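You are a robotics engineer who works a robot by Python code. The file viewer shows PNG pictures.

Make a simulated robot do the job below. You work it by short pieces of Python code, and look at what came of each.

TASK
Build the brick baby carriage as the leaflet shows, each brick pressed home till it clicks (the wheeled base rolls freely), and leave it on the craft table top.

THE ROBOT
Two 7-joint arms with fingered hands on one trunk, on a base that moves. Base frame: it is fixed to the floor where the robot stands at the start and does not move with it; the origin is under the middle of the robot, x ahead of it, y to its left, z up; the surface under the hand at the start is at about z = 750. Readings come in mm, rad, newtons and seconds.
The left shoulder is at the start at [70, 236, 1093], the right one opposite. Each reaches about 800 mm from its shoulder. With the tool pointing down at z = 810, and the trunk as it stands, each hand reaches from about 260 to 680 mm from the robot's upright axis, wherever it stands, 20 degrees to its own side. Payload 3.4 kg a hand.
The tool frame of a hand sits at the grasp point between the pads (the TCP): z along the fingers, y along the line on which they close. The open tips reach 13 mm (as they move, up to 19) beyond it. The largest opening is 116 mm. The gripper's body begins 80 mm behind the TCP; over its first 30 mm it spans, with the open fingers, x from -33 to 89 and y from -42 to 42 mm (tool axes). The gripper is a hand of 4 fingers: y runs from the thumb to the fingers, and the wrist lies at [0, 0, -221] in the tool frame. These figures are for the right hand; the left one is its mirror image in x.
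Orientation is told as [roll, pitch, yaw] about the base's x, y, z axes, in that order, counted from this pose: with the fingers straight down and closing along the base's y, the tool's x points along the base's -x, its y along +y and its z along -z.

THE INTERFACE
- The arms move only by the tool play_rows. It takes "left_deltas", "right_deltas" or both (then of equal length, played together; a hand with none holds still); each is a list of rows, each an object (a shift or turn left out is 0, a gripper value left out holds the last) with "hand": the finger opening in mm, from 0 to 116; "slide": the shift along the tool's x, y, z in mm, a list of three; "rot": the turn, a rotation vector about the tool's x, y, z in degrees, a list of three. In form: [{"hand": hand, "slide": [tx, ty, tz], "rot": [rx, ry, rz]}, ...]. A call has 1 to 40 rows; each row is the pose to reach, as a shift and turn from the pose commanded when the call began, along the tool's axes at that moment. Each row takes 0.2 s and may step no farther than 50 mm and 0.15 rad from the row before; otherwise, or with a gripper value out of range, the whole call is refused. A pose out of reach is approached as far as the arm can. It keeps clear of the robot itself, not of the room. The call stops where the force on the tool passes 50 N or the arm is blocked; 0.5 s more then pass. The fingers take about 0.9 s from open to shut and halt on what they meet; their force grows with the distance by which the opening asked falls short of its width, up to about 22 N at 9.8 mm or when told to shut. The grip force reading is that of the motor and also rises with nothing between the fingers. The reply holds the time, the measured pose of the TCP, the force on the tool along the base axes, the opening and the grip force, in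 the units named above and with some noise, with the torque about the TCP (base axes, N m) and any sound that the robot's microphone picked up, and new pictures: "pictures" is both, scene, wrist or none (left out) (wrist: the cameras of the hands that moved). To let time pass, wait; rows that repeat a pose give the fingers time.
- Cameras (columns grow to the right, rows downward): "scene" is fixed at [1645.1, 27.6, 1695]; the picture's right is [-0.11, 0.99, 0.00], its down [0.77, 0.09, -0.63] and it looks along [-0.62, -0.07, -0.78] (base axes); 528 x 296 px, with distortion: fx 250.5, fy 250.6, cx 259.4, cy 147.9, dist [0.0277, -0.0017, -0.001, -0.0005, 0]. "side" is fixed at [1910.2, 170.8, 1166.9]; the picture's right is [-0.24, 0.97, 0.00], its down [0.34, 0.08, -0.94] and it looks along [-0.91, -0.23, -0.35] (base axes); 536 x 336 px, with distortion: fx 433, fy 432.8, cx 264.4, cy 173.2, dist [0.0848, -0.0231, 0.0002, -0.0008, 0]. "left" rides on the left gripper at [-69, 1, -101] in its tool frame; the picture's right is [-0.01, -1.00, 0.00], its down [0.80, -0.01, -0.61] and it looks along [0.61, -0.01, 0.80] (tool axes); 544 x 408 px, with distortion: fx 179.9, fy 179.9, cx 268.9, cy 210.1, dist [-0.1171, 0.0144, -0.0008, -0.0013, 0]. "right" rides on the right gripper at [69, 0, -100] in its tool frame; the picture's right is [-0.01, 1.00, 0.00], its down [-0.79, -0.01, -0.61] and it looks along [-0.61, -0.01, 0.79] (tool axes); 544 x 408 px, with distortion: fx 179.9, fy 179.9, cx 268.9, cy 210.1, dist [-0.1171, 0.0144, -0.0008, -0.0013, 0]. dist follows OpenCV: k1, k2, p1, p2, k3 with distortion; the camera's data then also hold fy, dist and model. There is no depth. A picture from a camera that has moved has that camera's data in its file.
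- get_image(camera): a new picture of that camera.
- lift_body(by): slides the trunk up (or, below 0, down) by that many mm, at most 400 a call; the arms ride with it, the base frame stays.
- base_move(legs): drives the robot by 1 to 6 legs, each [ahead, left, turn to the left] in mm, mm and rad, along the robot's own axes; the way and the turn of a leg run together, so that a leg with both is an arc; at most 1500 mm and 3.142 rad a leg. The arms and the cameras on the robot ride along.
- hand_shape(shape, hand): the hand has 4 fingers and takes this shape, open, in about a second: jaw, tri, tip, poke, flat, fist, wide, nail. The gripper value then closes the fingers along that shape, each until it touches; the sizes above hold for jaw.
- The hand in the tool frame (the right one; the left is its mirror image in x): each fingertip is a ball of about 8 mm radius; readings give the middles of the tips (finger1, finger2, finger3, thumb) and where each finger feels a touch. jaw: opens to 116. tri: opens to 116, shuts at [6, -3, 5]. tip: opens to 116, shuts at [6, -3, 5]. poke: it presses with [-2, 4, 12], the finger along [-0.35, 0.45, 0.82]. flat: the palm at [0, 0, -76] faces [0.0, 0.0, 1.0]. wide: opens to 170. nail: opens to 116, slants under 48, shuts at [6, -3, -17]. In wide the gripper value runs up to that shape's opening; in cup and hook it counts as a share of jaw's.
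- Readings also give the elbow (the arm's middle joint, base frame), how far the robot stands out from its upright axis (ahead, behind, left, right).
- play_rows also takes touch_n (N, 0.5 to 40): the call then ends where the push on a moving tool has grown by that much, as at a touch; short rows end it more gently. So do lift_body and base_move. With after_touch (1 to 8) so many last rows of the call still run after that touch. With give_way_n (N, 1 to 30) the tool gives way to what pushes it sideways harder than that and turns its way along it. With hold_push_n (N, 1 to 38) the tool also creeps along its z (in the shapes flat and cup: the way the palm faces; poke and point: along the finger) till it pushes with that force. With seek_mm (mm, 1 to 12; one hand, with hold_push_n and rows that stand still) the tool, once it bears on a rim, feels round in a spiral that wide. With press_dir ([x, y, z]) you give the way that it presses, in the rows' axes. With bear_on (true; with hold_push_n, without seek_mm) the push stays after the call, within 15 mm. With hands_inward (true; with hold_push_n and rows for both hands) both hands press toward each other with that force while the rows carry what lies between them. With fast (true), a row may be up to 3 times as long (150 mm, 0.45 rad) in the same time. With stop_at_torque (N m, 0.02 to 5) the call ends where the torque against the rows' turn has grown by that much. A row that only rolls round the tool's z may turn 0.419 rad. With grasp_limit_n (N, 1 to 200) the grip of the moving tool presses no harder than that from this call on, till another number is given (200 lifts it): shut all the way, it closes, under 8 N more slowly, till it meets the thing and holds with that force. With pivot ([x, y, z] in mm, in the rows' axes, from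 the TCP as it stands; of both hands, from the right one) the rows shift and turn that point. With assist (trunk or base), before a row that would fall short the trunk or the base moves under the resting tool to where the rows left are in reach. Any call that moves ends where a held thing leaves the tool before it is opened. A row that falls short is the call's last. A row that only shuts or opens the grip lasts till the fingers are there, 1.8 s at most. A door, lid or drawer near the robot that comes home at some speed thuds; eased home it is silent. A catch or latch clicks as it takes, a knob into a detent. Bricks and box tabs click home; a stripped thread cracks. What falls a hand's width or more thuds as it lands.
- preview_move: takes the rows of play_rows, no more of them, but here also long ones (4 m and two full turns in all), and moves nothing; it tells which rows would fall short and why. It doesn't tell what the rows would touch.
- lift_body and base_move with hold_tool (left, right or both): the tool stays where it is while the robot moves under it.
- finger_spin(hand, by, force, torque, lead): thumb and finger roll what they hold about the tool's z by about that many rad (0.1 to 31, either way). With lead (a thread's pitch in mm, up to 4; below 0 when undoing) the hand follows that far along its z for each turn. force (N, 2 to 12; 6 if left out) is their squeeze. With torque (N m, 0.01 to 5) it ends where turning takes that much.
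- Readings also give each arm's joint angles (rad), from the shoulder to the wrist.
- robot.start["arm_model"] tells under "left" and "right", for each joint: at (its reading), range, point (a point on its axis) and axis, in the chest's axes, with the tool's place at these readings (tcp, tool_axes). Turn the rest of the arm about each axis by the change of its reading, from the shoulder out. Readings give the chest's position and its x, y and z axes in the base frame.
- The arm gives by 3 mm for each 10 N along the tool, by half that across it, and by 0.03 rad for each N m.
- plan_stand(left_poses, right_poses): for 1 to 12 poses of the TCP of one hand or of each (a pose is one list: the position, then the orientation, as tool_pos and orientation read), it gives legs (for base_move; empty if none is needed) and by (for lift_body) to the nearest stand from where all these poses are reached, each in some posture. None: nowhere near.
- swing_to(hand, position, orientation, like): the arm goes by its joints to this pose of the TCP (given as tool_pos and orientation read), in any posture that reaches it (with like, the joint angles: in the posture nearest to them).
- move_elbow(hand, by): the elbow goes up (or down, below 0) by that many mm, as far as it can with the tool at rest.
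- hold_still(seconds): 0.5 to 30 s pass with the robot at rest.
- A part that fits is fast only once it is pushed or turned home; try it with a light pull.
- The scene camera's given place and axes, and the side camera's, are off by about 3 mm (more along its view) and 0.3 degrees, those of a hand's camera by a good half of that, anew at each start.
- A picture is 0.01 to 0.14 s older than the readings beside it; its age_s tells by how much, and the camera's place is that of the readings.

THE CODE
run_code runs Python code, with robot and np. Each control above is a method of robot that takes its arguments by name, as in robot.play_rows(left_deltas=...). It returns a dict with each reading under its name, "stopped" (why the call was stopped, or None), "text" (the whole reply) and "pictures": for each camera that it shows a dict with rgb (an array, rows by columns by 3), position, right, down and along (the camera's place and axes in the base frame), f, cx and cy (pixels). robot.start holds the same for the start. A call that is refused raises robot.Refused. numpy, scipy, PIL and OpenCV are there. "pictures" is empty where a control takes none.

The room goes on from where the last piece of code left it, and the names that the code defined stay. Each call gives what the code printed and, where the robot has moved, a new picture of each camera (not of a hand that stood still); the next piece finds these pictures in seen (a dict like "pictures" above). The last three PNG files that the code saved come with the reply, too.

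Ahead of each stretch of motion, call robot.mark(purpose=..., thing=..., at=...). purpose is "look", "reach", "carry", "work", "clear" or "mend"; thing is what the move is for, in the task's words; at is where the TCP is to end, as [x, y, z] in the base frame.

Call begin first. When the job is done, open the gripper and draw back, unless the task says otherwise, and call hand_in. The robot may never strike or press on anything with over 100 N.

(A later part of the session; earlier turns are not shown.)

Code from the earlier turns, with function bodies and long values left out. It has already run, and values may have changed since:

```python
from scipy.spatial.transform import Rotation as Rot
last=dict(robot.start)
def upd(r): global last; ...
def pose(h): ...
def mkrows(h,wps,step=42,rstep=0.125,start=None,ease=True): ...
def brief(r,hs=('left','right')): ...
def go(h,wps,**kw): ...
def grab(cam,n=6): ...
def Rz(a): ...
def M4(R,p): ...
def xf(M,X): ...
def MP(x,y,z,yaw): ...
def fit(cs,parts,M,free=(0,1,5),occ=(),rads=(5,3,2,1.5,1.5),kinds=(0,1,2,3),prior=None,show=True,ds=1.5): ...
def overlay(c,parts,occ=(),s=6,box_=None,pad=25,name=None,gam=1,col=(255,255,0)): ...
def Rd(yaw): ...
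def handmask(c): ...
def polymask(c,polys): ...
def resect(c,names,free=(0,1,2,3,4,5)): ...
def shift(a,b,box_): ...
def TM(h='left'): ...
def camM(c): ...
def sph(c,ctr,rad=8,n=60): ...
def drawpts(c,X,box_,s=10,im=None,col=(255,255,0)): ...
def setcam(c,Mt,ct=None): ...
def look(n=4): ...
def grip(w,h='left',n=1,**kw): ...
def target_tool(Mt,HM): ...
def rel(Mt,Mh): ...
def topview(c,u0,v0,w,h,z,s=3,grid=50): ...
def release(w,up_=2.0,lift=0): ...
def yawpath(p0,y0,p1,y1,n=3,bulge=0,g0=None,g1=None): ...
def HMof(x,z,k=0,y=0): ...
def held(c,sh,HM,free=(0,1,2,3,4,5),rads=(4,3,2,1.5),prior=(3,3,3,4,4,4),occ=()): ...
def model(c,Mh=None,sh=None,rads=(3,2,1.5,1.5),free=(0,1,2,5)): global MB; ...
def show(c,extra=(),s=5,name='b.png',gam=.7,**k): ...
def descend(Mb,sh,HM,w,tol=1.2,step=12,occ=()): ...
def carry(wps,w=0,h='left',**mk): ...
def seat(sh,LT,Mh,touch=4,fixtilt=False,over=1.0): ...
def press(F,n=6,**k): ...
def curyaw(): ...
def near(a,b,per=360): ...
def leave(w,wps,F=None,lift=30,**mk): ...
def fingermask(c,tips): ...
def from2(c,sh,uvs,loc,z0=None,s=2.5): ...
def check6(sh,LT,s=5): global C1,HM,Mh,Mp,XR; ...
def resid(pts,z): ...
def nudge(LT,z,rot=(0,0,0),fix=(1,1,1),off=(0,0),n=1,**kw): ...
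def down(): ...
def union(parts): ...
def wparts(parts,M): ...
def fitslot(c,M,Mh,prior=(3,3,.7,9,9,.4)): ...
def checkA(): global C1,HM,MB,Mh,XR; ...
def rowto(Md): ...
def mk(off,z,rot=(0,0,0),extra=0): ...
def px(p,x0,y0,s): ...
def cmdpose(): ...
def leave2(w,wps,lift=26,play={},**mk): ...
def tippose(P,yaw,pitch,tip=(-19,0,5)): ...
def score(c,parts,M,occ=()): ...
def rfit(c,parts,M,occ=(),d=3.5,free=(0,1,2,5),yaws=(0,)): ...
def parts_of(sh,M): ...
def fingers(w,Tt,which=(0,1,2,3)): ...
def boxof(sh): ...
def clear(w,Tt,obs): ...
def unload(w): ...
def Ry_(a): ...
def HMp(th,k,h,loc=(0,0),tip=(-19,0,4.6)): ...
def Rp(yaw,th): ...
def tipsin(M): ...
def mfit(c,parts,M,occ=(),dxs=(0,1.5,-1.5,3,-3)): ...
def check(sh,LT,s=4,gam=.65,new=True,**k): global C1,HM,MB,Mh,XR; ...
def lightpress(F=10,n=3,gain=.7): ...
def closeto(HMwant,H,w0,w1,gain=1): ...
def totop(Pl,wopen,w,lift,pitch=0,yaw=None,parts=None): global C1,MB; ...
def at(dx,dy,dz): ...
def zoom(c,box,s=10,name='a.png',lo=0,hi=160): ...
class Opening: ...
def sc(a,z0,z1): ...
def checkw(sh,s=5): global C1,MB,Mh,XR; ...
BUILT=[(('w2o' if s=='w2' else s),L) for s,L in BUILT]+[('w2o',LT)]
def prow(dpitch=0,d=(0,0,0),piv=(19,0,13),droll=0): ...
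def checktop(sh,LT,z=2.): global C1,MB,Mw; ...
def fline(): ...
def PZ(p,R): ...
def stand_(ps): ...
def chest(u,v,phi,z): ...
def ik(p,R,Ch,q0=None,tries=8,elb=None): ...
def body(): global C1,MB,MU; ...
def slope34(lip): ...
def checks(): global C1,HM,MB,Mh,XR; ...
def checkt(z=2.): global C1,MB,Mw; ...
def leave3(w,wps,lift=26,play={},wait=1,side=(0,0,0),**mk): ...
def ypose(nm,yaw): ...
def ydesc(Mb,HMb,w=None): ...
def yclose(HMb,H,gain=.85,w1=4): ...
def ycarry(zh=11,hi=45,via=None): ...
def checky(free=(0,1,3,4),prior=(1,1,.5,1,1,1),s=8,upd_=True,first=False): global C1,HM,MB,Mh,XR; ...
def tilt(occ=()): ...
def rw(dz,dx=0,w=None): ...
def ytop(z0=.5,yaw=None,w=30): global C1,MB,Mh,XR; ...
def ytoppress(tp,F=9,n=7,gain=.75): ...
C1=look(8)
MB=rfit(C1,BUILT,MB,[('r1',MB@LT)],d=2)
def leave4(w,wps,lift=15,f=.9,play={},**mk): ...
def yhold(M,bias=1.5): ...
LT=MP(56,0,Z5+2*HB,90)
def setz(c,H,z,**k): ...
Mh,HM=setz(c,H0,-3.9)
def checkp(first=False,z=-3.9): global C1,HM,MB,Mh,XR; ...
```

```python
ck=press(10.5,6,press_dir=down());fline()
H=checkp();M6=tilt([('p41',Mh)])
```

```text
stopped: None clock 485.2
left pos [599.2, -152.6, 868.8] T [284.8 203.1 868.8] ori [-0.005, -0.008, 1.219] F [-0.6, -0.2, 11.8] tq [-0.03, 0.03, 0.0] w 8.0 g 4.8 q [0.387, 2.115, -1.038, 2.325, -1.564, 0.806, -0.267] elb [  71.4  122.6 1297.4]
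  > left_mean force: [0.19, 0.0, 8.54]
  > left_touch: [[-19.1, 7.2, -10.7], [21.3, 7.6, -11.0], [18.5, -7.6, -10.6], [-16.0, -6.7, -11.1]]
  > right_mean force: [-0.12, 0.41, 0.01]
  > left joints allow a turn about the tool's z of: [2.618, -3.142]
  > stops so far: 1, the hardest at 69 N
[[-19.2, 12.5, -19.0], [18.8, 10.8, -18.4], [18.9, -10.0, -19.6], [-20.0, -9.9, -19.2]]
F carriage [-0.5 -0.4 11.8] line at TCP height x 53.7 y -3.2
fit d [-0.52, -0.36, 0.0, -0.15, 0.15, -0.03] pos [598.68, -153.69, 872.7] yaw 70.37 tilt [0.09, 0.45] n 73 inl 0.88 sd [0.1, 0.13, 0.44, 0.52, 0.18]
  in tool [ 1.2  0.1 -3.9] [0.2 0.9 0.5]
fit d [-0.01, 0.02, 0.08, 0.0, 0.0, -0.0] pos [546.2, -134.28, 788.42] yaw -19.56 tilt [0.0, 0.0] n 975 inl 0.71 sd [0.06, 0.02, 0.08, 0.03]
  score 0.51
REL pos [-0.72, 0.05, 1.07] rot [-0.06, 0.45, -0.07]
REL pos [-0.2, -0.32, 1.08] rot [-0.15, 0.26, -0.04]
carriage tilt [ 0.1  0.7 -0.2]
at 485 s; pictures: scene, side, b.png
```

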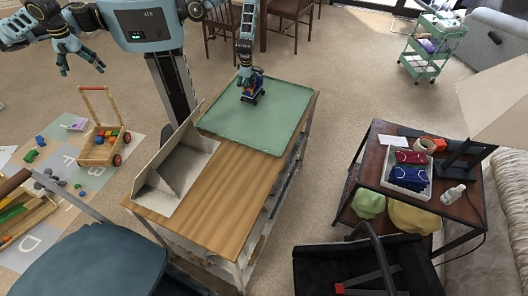

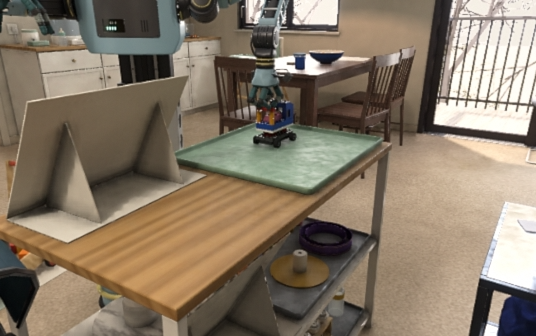

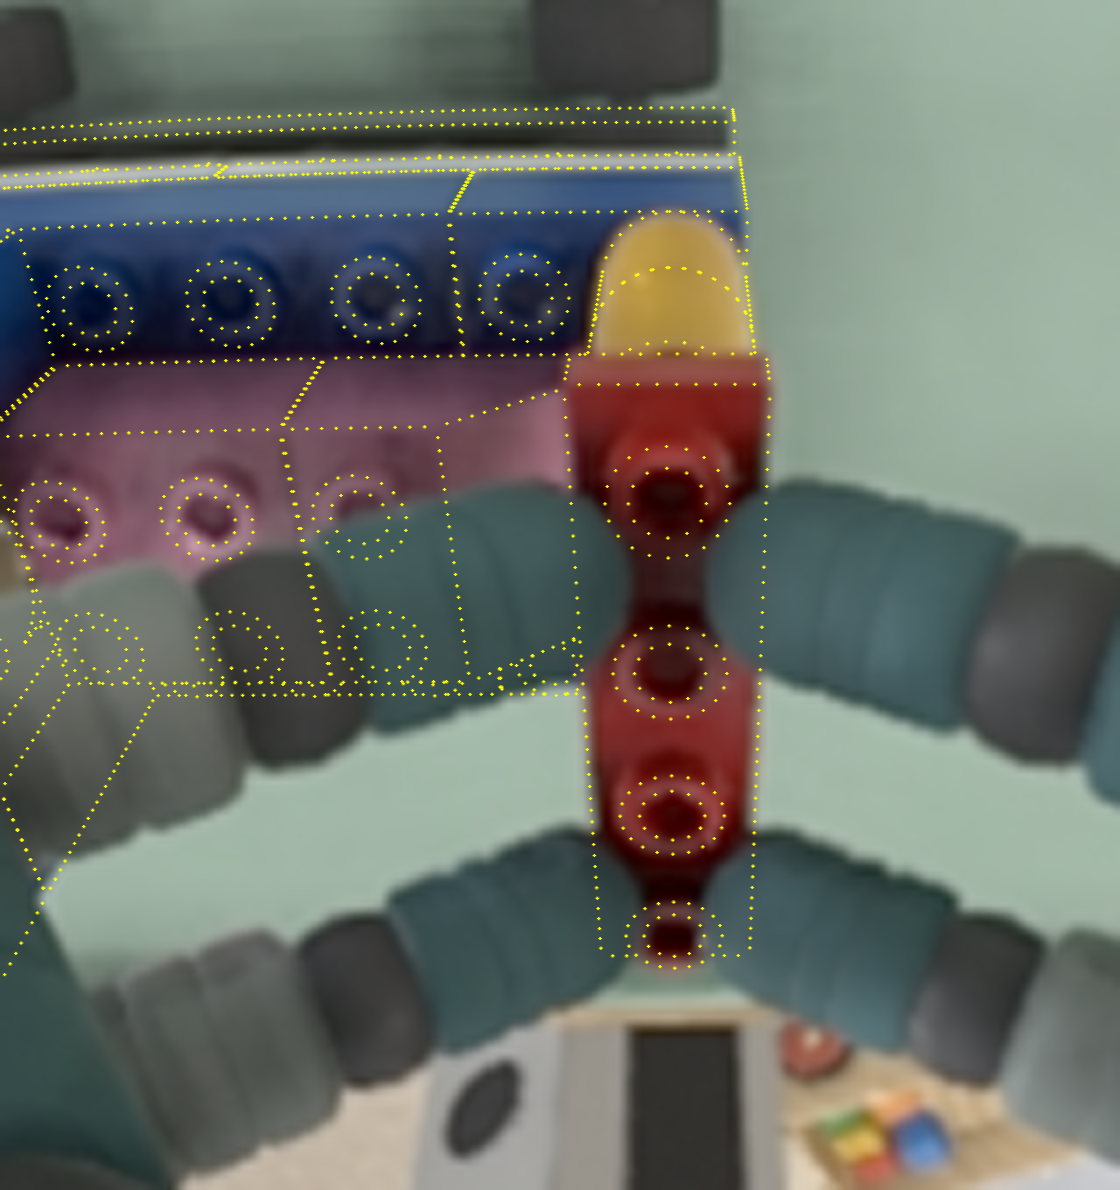

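```python
pv=(0,0,-4)
rows=[prow(a,piv=pv) for a in (.8,1.6,2.,2.,2.)]
r=upd(robot.play_rows(left_deltas=rows,hold_push_n=11,press_dir=down()));brief(r,('left',));print(r['left_fingertips']);fline()
H=checkp();M6=tilt([('p41',Mh)])
```

```text
stopped: None clock 486.5
left pos [599.0, -152.6, 868.7] T [284.6 203.  868.7] ori [-0.006, 0.016, 1.219] F [0.2, -0.4, 11.2] tq [0.19, -0.07, 0.01] w 8.5 g 4.7 q [0.391, 2.105, -1.035, 2.304, -1.517, 0.822, -0.312] elb [  73.1  121.2 1296.5]
  > left_mean force: [-0.09, -0.66, 10.5]
  > left_touch: [[-19.9, 7.8, -11.3], [15.1, 8.6, -10.7], [19.8, -7.9, -10.7], [-20.8, -7.6, -12.3]]
  > right_mean force: [-0.16, 0.08, 0.07]
  > left joints allow a turn about the tool's z of: [2.618, -3.316]
  > stops so far: 1, the hardest at 69 N
[[-19.3, 11.5, -19.7], [18.8, 10.8, -18.4], [18.9, -10.0, -19.6], [-20.0, -9.9, -19.2]]
F carriage [ 0.3 -0.3 11.2] line at TCP height x 56.1 y 18.5
fit d [-0.6, -0.51, 0.0, 0.18, 0.19, -0.07] pos [598.43, -153.75, 872.61] yaw 70.34 tilt [0.56, 1.43] n 71 inl 0.78 sd [0.1, 0.13, 0.47, 0.53, 0.19]
  in tool [ 1.3  0.1 -3.9] [0.4 0.6 0.5]
fit d [0.03, 0.02, 0.11, 0.0, 0.0, -0.01] pos [546.11, -134.1, 788.37] yaw -19.46 tilt [0.0, 0.0] n 1005 inl 0.71 sd [0.05, 0.02, 0.08, 0.03]
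  score 0.52
REL pos [-1.1, 0.12, 1.04] rot [0.05, 1.54, -0.2]
REL pos [-0.42, -0.27, 1.04] rot [-0.19, 1.64, -0.14]
carriage tilt [ 0.3  0.7 -0.2]
at 486 s; pictures: scene, side, b.png
```

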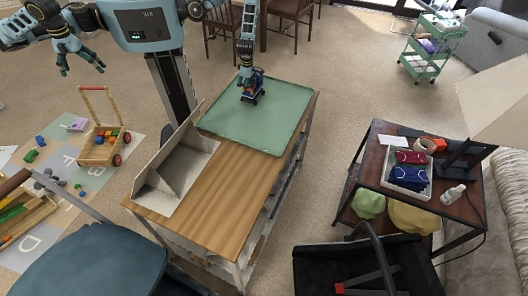

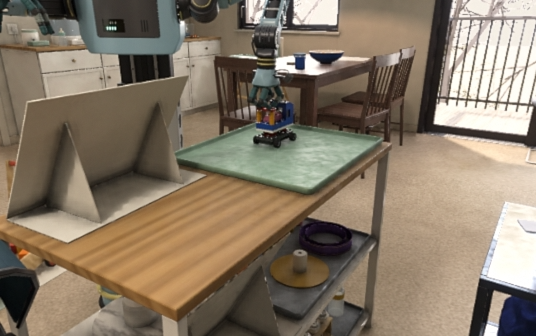

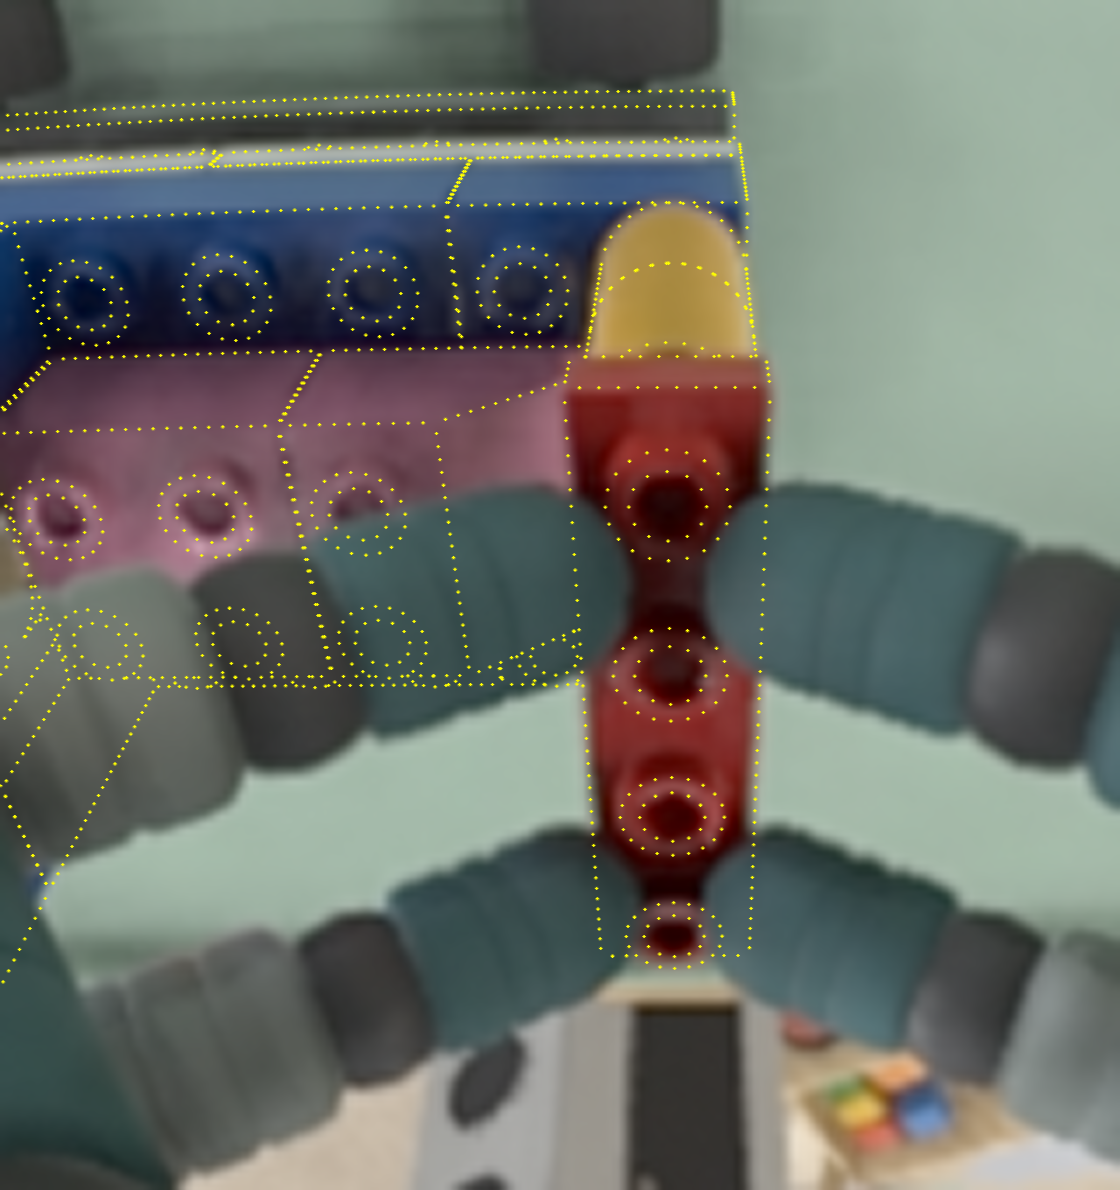

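```python
rows=[prow(a,piv=pv) for a in (0,0,-1,-2,-2,-2)]
r=upd(robot.play_rows(left_deltas=rows,hold_push_n=14,press_dir=down()));brief(r,('left',));print(r['left_fingertips']);fline()
H=checkp();M6=tilt([('p41',Mh)])
```

```text
stopped: None clock 488.2
left pos [598.4, -153.3, 860.7] T [284.3 202.2 860.7] ori [-0.006, -0.009, 1.217] F [0.0, -0.8, 2.5] tq [-0.01, 0.09, 0.0] w 7.9 g 4.6 q [0.372, 2.1, -1.049, 2.321, -1.595, 0.787, -0.25] elb [  77.1  123.1 1295.6]
  > left_mean force: [-0.62, -0.21, 2.35]
  > left_touch: [[-20.7, 7.9, -11.3], [21.0, 8.3, -11.0], [20.2, -7.1, -10.8], [-19.5, -7.1, -11.1]]
  > right_mean force: [0.26, -0.27, 0.08]
  > left joints allow a turn about the tool's z of: [2.618, -3.142]
  > stops so far: 1, the hardest at 69 N
[[-19.4, 11.9, -19.5], [18.8, 10.8, -18.4], [18.9, -10.0, -19.6], [-19.3, -11.0, -17.4]]
F carriage [ 0.3 -0.8  2.5] line at TCP height x 23.1 y -16.4
fit d [-0.36, -0.23, 0.0, 0.04, 0.31, -0.33] pos [598.04, -154.26, 864.6] yaw 69.96 tilt [0.19, 0.23] n 72 inl 0.79 sd [0.1, 0.13, 0.46, 0.54, 0.2]
  in tool [ 1.  -0.  -3.9] [0.4 0.8 0.2]
fit d [0.0, 0.35, 0.42, 0.0, 0.0, 0.2] pos [545.19, -133.31, 787.9] yaw -19.34 tilt [0.0, 0.0] n 580 inl 0.36 sd [0.16, 0.04, 0.2, 0.05]
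  score 0.16
REL pos [-2.26, -0.8, -6.51] rot [0.1, 0.28, -0.71]
REL pos [-1.93, -1.07, -6.5] rot [-0.21, 0.21, -0.37]
carriage tilt [-0.5 -0.1  0.1]
at 488 s; pictures: scene, left, side, b.png
```

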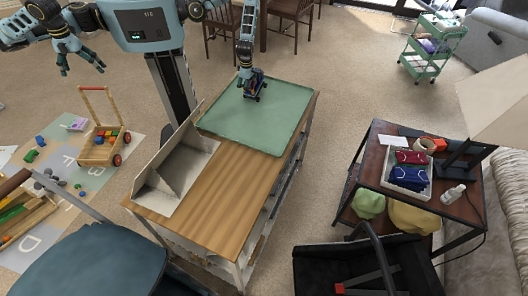

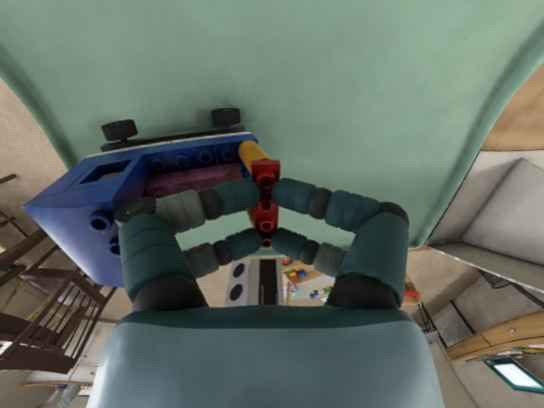

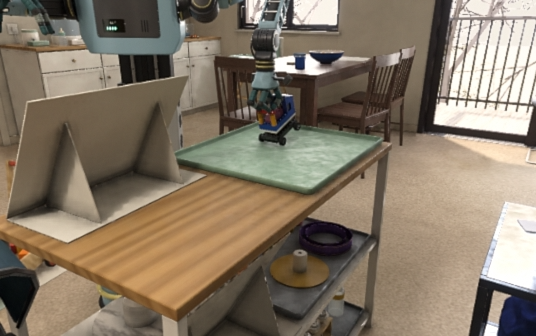

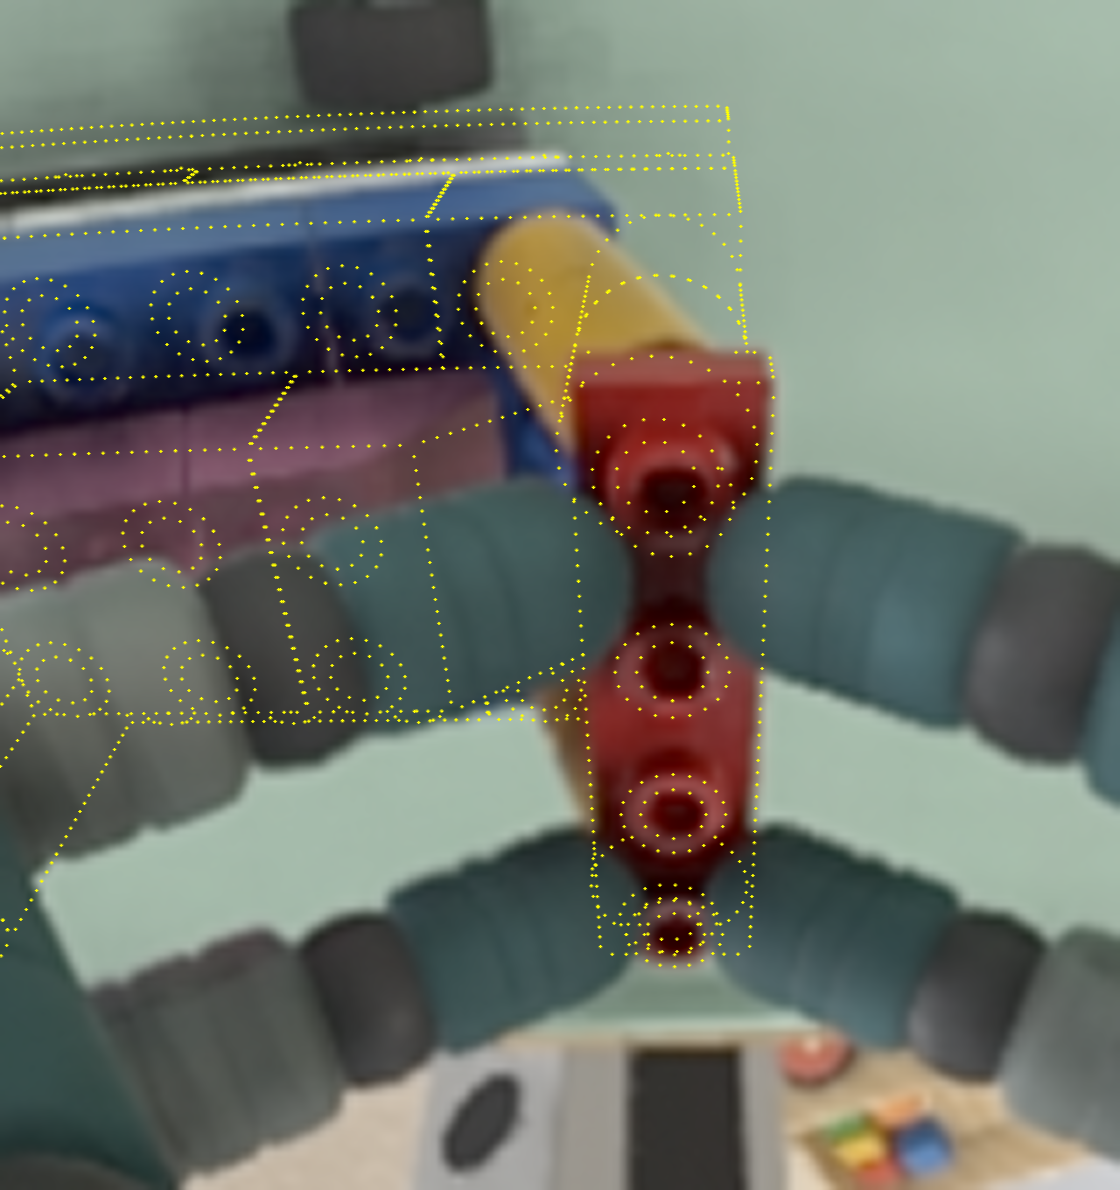

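```python
MB0=M4(Rz(np.radians(-19.5)),[546.1,-134.1,788.37])
def reared(a,M=MB0):
    # turn about the post top (x=56,z=83.2+2.2), hinge lowered with the plate
    piv=np.array([56,0,85.4]);Q=Rot.from_rotvec([0,a,0],degrees=True).as_matrix()
    ax=np.array([49.5,0,-17.]);dz=(ax-(piv+Q@(ax-piv)))[2]
    return M@M4(Q,piv-Q@piv+[0,0,dz]),dz
for a in (10,13,16,19,22):
    M,dz=reared(a);print(a,round(dz,1),score(C1,BUILT,M,[('p41',Mh)]) if True else '')
```

```text
10 -2.7 0.16203595424878453
13 -4.1 0.228633395192534
16 -5.8 0.258378293672912
19 -7.7 0.4463358539617524
22 -9.9 0.30823382207628913
at 488 s; pictures: none, as the robot has not moved
```

```python
M,dz=reared(19.3)
MT=fit(C1,BUILT,M,free=(0,1,2,3,4,5),rads=(4,3,2,1.5,1.5),prior=(5,5,5,4,4,4),occ=[('p41',Mh)])
print(np.round(np.degrees(Rot.from_matrix(MB0[:3,:3].T@MT[:3,:3]).as_rotvec()),2),score(C1,BUILT,MT,[('p41',Mh)]))
rel(MT@LT,Mh)
overlay(C1,wparts(BUILT,MT)+[('p41',Mh)],s=4,name='b.png',gam=.65,box_=(10,90,330,310))
cs=grab('side',8);zoom(cs,(235,60,325,160),s=10,name='a.png',hi=230)
print(last['left_touch'] if 'left_touch' in last else None)
```

```text
fit d [0.17, -0.37, -0.5, -0.05, -0.62, 0.08] pos [522.63, -126.1, 803.27] yaw -19.37 tilt [17.27, -6.24] n 1033 inl 0.79 sd [0.08, 0.03, 0.05, 0.03, 0.07, 0.03]
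[ 0.1 18.7  0.1] 0.5611993521278421
REL pos [-1.32, -0.58, 0.69] rot [-18.6, 0.33, -0.69]
[[-20.7, 7.9, -11.3], [21.0, 8.3, -11.0], [20.2, -7.1, -10.8], [-19.5, -7.1, -11.1]]
at 488 s; pictures: b.png, a.png
```

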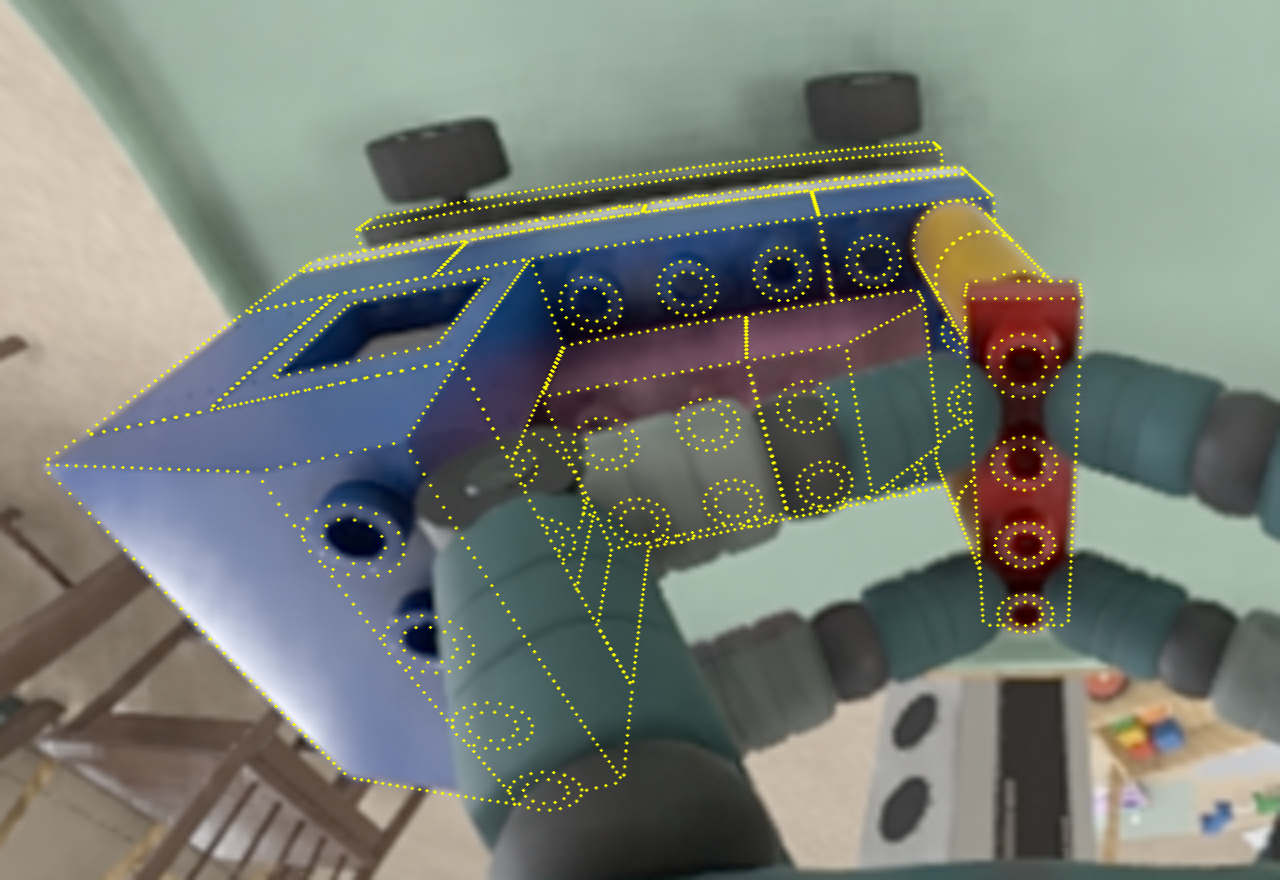

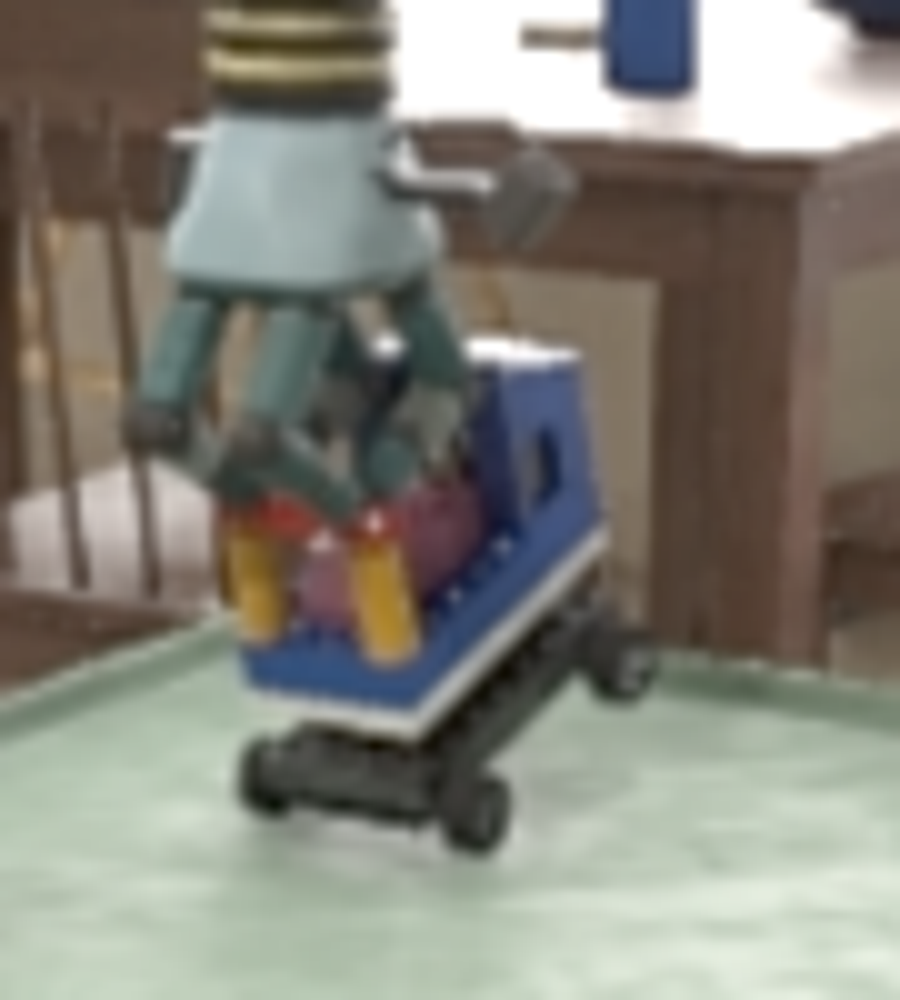

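```python
pm,R=pose('left')
robot.mark(purpose='mend',thing='baby carriage (let it back down on its wheels)',at=[float(pm[0]),float(pm[1]),870.])
zs=[1.2,2.6,4,5.2,6.2,7,7.6,8.1,8.5,8.9,9.3,9.7]
rows=[{'slide':[float(x) for x in R.T@np.array([0,0,z])]} for z in zs]
r=upd(robot.play_rows(left_deltas=rows));brief(r,('left',));print(r['left_fingertips'])
MB=MB0.copy();H=checkp(True);M6=tilt([('p41',Mh)])
```

```text
stopped: None clock 491.2
left pos [599.7, -152.0, 870.0] T [285.1 203.8 870. ] ori [-0.008, -0.009, 1.217] F [-0.4, 0.5, 2.3] tq [-0.01, 0.02, 0.03] w 4.2 g 4.9 q [0.387, 2.122, -1.04, 2.33, -1.559, 0.799, -0.272] elb [  73.6  119.6 1298.2]
  > left_touch: [[-23.1, 4.6, -10.9], [22.9, 5.2, -12.2], [22.6, -4.7, -11.9], -]
  > left joints allow a turn about the tool's z of: [2.618, -3.142]
  > stops so far: 1, the hardest at 69 N
[[-18.4, 9.0, -20.3], [18.6, 8.8, -20.0], [18.6, -8.2, -19.1], [-18.5, -8.6, -18.9]]
fit d [0.05, 0.42, 0.0, -0.33, 0.21, 0.79] pos [599.73, -152.31, 873.9] yaw 71.08 tilt [-0.03, 0.64] n 64 inl 0.63 sd [0.12, 0.15, 0.49, 0.56, 0.23]
  in tool [ 0.2 -0.2 -3.9] [0.2 1.1 1.4]
fit d [0.26, 0.19, 1.05, 0.0, 0.0, 0.03] pos [546.53, -133.92, 789.42] yaw -18.58 tilt [0.0, 0.0] n 997 inl 0.72 sd [0.06, 0.02, 0.07, 0.03]
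score 0.50
REL pos [-0.48, -0.29, 1.27] rot [-0.23, 0.59, -0.34]
REL pos [-0.89, -0.38, 1.28] rot [-0.32, 0.21, -1.13]
carriage tilt [ 0.2  0.8 -0.2]
at 491 s; pictures: scene, left, side, b.png
```

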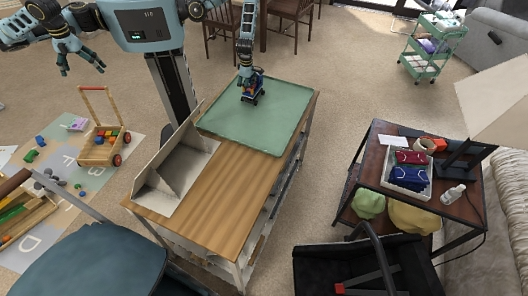

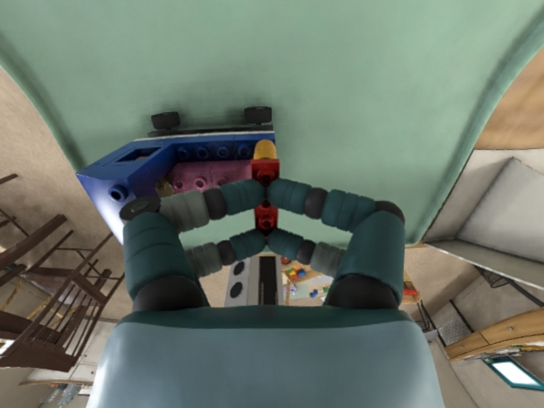

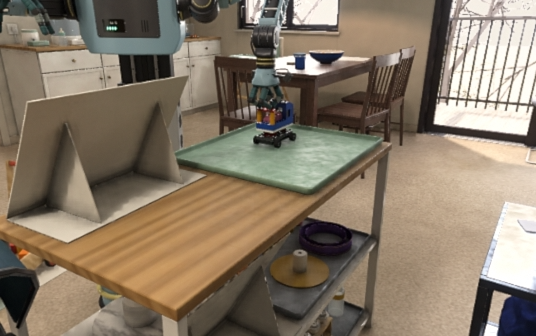

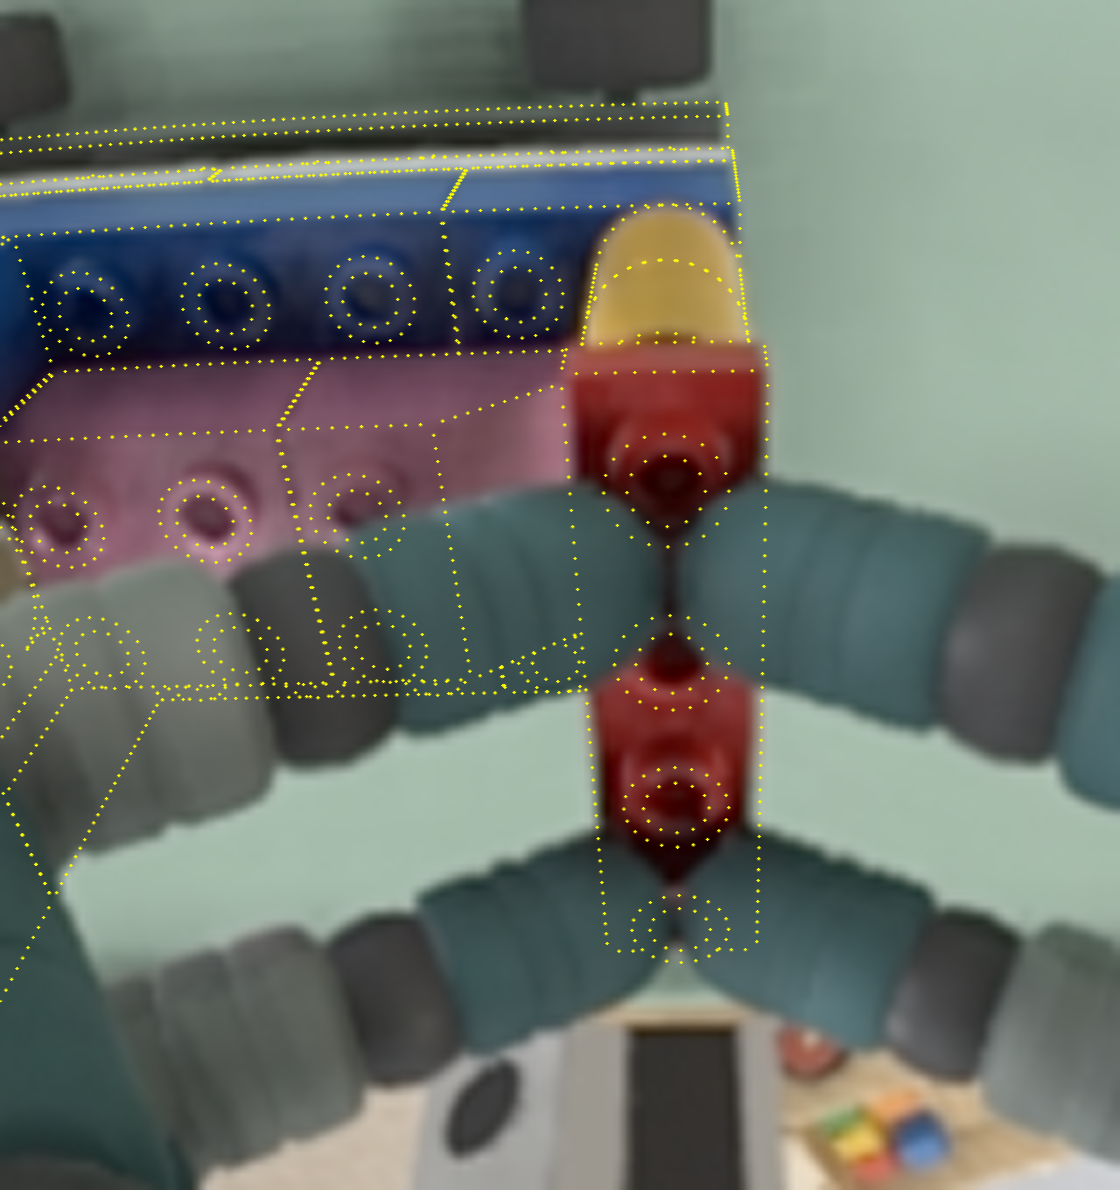

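```python
def span_pose(gap=3.,hover=0.,zp=96.3):
    a=np.array([56,0,zp+8.]);b=np.array([-24,0,106.9+8+gap]);y=(b-a)/np.linalg.norm(b-a);x=np.array([0,-1.,0]);z=np.cross(x,y)
    Rc=np.c_[x,y,z];assert z[2]<0
    p=(a+b)/2-5*z+[0,0,hover]
    return xf(MB,p),MB[:3,:3]@Rc,np.linalg.norm(b-a)-16
pS,RS,wS=span_pose();print(pS,wS,np.round(RS,3),np.round(pose('left')[1],3))
pH=pS+[0,0,26]
pm,R=pose('left')
robot.mark(purpose='clear',thing='red 1x4 plate (handle bar)',at=[float(x) for x in pH])
def rw(dz,w): return {'slide':[float(x) for x in R.T@np.array([0,0,dz])],'hand':float(w)}
pre=[rw(.8,9),rw(1.6,12),rw(7,14)]
last['left_gripper_width']=14
rows=mkrows('left',[(pm+[0,0,32],R,16),(pH,RS,30)],start=(pm+[0,0,7.],R),step=22)
off=R.T@np.array([0,0,7.])
for x in rows:x['slide']=[float(a) for a in np.array(x['slide'])+off]
pv_=robot.preview_move(left_deltas=pre+rows);print(pv_['text'][:400],len(rows))
```

```text
[ 562.5 -139.3  905.5] 65.14776645108601 [[-0.3 -0.9 -0.2]
 [-0.9  0.3  0.1]
 [ 0.   0.2 -1. ]] [[-0.3 -0.9  0. ]
 [-0.9  0.3  0. ]
 [-0.  -0.  -1. ]]
every row is in reach
left fingertips at the last pose, as now bent (base frame): [[563.0, -120.0, 953.0], [551.0, -156.0, 953.0], [567.0, -161.0, 949.0], [579.0, -125.0, 949.0]] 5
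at 491 s; pictures: scene, side
```

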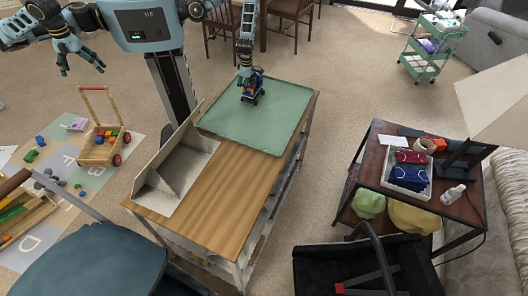

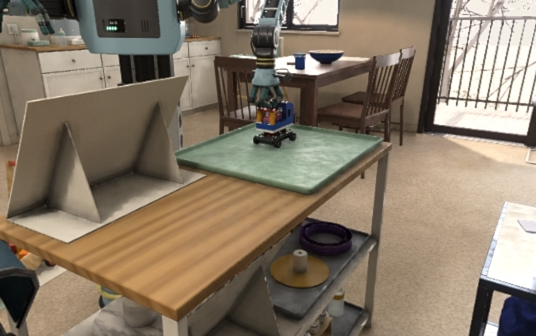

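```python
r=upd(robot.play_rows(left_deltas=pre+rows,grasp_limit_n=200));brief(r,('left',))
r=upd(robot.hand_shape(shape='jaw',hand='left'));brief(r,('left',));print(r['left_fingertips'])
C1=look(8);MB=rfit(C1,BUILT,MB,[('p41',MB@MP(0,0,2.2,0)@LT)])
Mp=fit(C1,'p41',MB@MP(0,0,2.2,0)@LT,free=(0,1,2,3,4,5),rads=(3,2,1.5),prior=(.4,.4,3,3,3,.5));rel(MB@LT,Mp)
overlay(C1,wparts(BUILT,MB)+[('p41',Mp)],s=7,name='b.png',gam=.65)
```

```text
stopped: None clock 493.8
left pos [562.1, -141.3, 931.5] T [246.1 202.2 931.5] ori [0.167, -0.002, 1.245] F [0.3, -0.4, -0.2] tq [-0.03, 0.05, 0.01] w 29.7 g 0.1 q [0.435, 2.299, -0.932, 2.374, -1.374, 1.033, -0.353] elb [  71.1   88.2 1338.7]
  > left joints allow a turn about the tool's z of: [2.618, -3.491]
  > stops so far: 1, the hardest at 69 N
stopped: None clock 494.7
left pos [562.3, -141.4, 931.3] T [246.3 202.2 931.3] ori [0.169, 0.0, 1.245] F [-0.2, -0.3, 0.7] tq [0.02, 0.0, 0.01] w 113.5 g 0.0 q [0.433, 2.297, -0.932, 2.374, -1.375, 1.033, -0.349] elb [  74.2   87.4 1337.9]
  > stops so far: 1, the hardest at 69 N
[[-18.6, 64.4, 5.1], [18.8, 62.6, 4.6], [18.6, -63.1, 4.5], [-18.6, -63.9, 5.2]]
fit d [-0.63, -0.19, -1.83, 0.0, 0.0, -0.09] pos [540.37, -133.71, 787.59] yaw -18.73 tilt [0.0, 0.0] n 1521 inl 0.63 sd [0.04, 0.03, 0.11, 0.04]
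score 0.50
fit d [0.15, -0.06, -0.76, 1.07, -0.68, -0.12] pos [593.55, -151.75, 872.23] yaw 71.15 tilt [-0.68, -1.06] n 193 inl 0.78 sd [0.08, 0.16, 0.37, 0.48, 0.7, 0.13]
REL pos [-0.01, -0.16, 1.44] rot [-0.3, -1.23, -0.12]
at 495 s; pictures: scene, left, side, b.png
```

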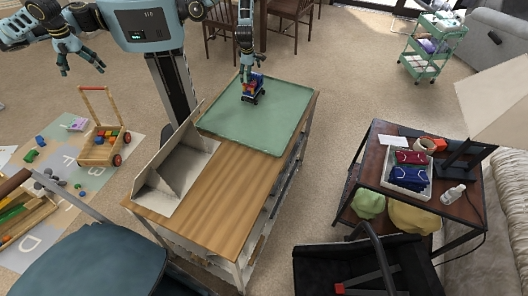

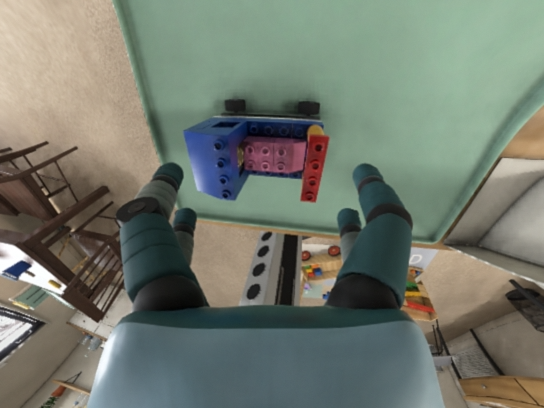

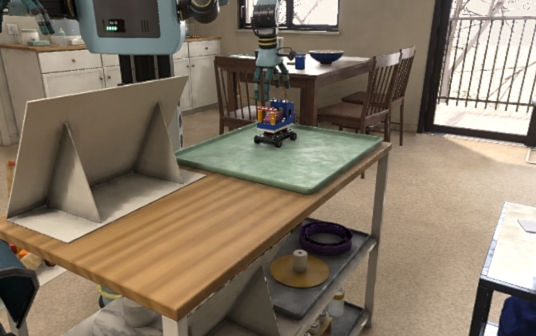

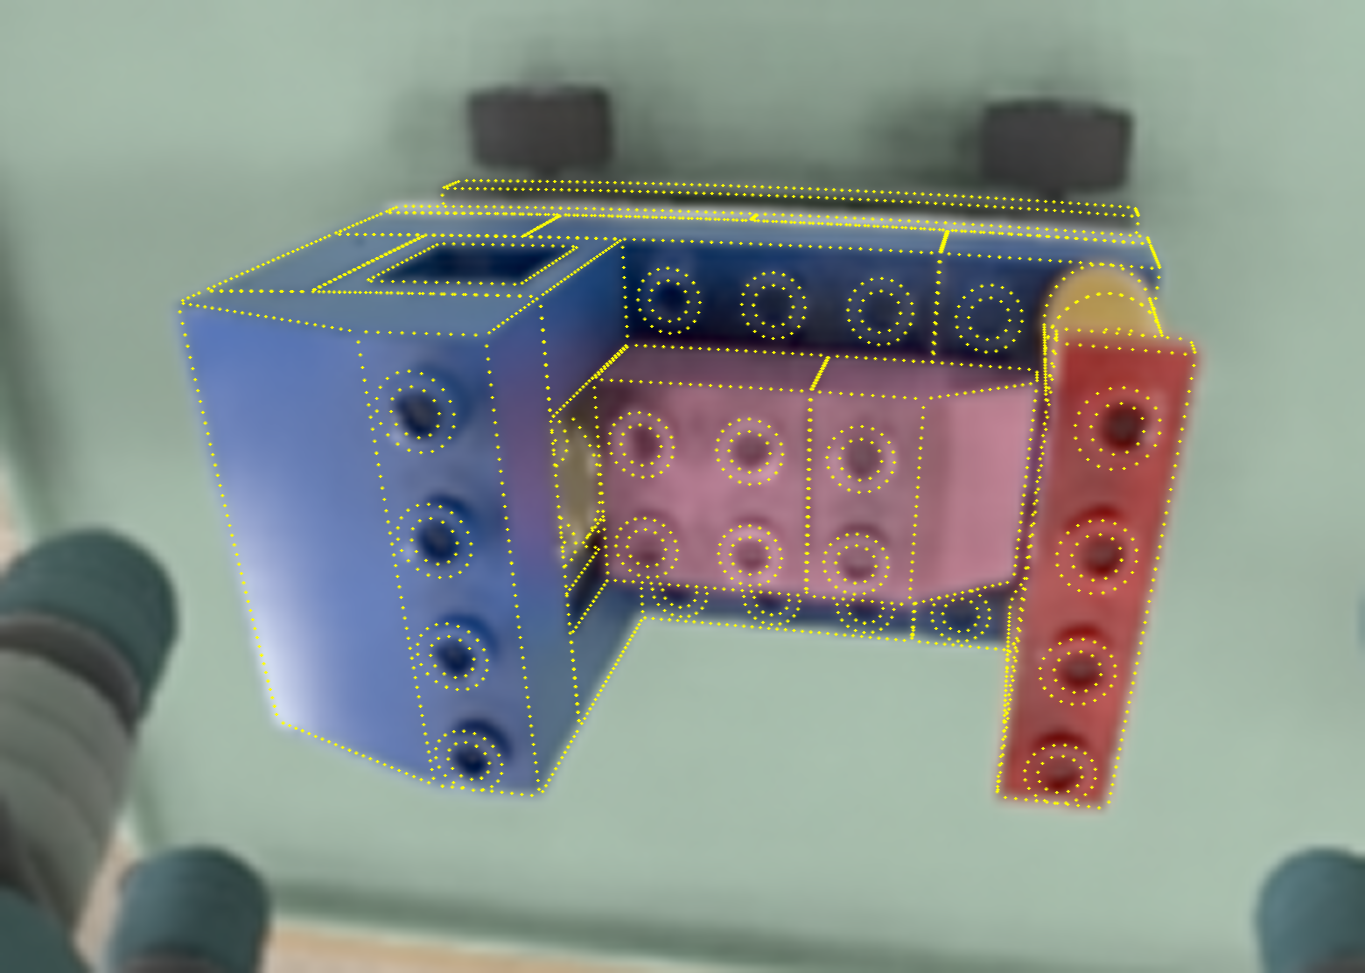

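```python
pS,RS,wS=span_pose(hover=3)
robot.mark(purpose='reach',thing='red 1x4 plate (handle bar), with the hood steadied',at=[float(x) for x in pS])
r=go('left',[(pS+[0,0,12],RS,wS+1),(pS,RS,wS+1)],step=7)
C1=look(8);MB=rfit(C1,BUILT,MB,[('p41',MB@MP(0,0,2.2,0)@LT)]);print(tipsin(MB))
overlay(C1,wparts(BUILT,MB)+[('p41',MB@MP(0,0,2.2,0)@LT)],s=6,name='b.png',gam=.65)
```

```text
stopped: None clock 496.3
left pos [557.7, -135.4, 906.0] T [240.  206.4 906. ] ori [0.169, 0.0, 1.245] F [-0.4, 0.7, 0.0] tq [0.03, -0.04, 0.02] w 64.1 g 0.2 q [0.389, 2.255, -0.99, 2.36, -1.457, 0.967, -0.319] elb [  74.6   97.9 1329.1]
  > left joints allow a turn about the tool's z of: [2.618, -3.491]
  > stops so far: 1, the hardest at 69 N
fit d [-0.11, -0.06, -0.32, 0.0, 0.0, -0.03] pos [542.94, -130.89, 787.27] yaw -18.71 tilt [0.0, 0.0] n 1381 inl 0.64 sd [0.04, 0.03, 0.11, 0.03]
score 0.50
[[-25.6  20.  121.7]
 [-24.7 -18.5 120.5]
 [ 53.6 -18.5 107. ]
 [ 54.6  19.4 107.5]]
at 496 s; pictures: scene, left, side, b.png
```

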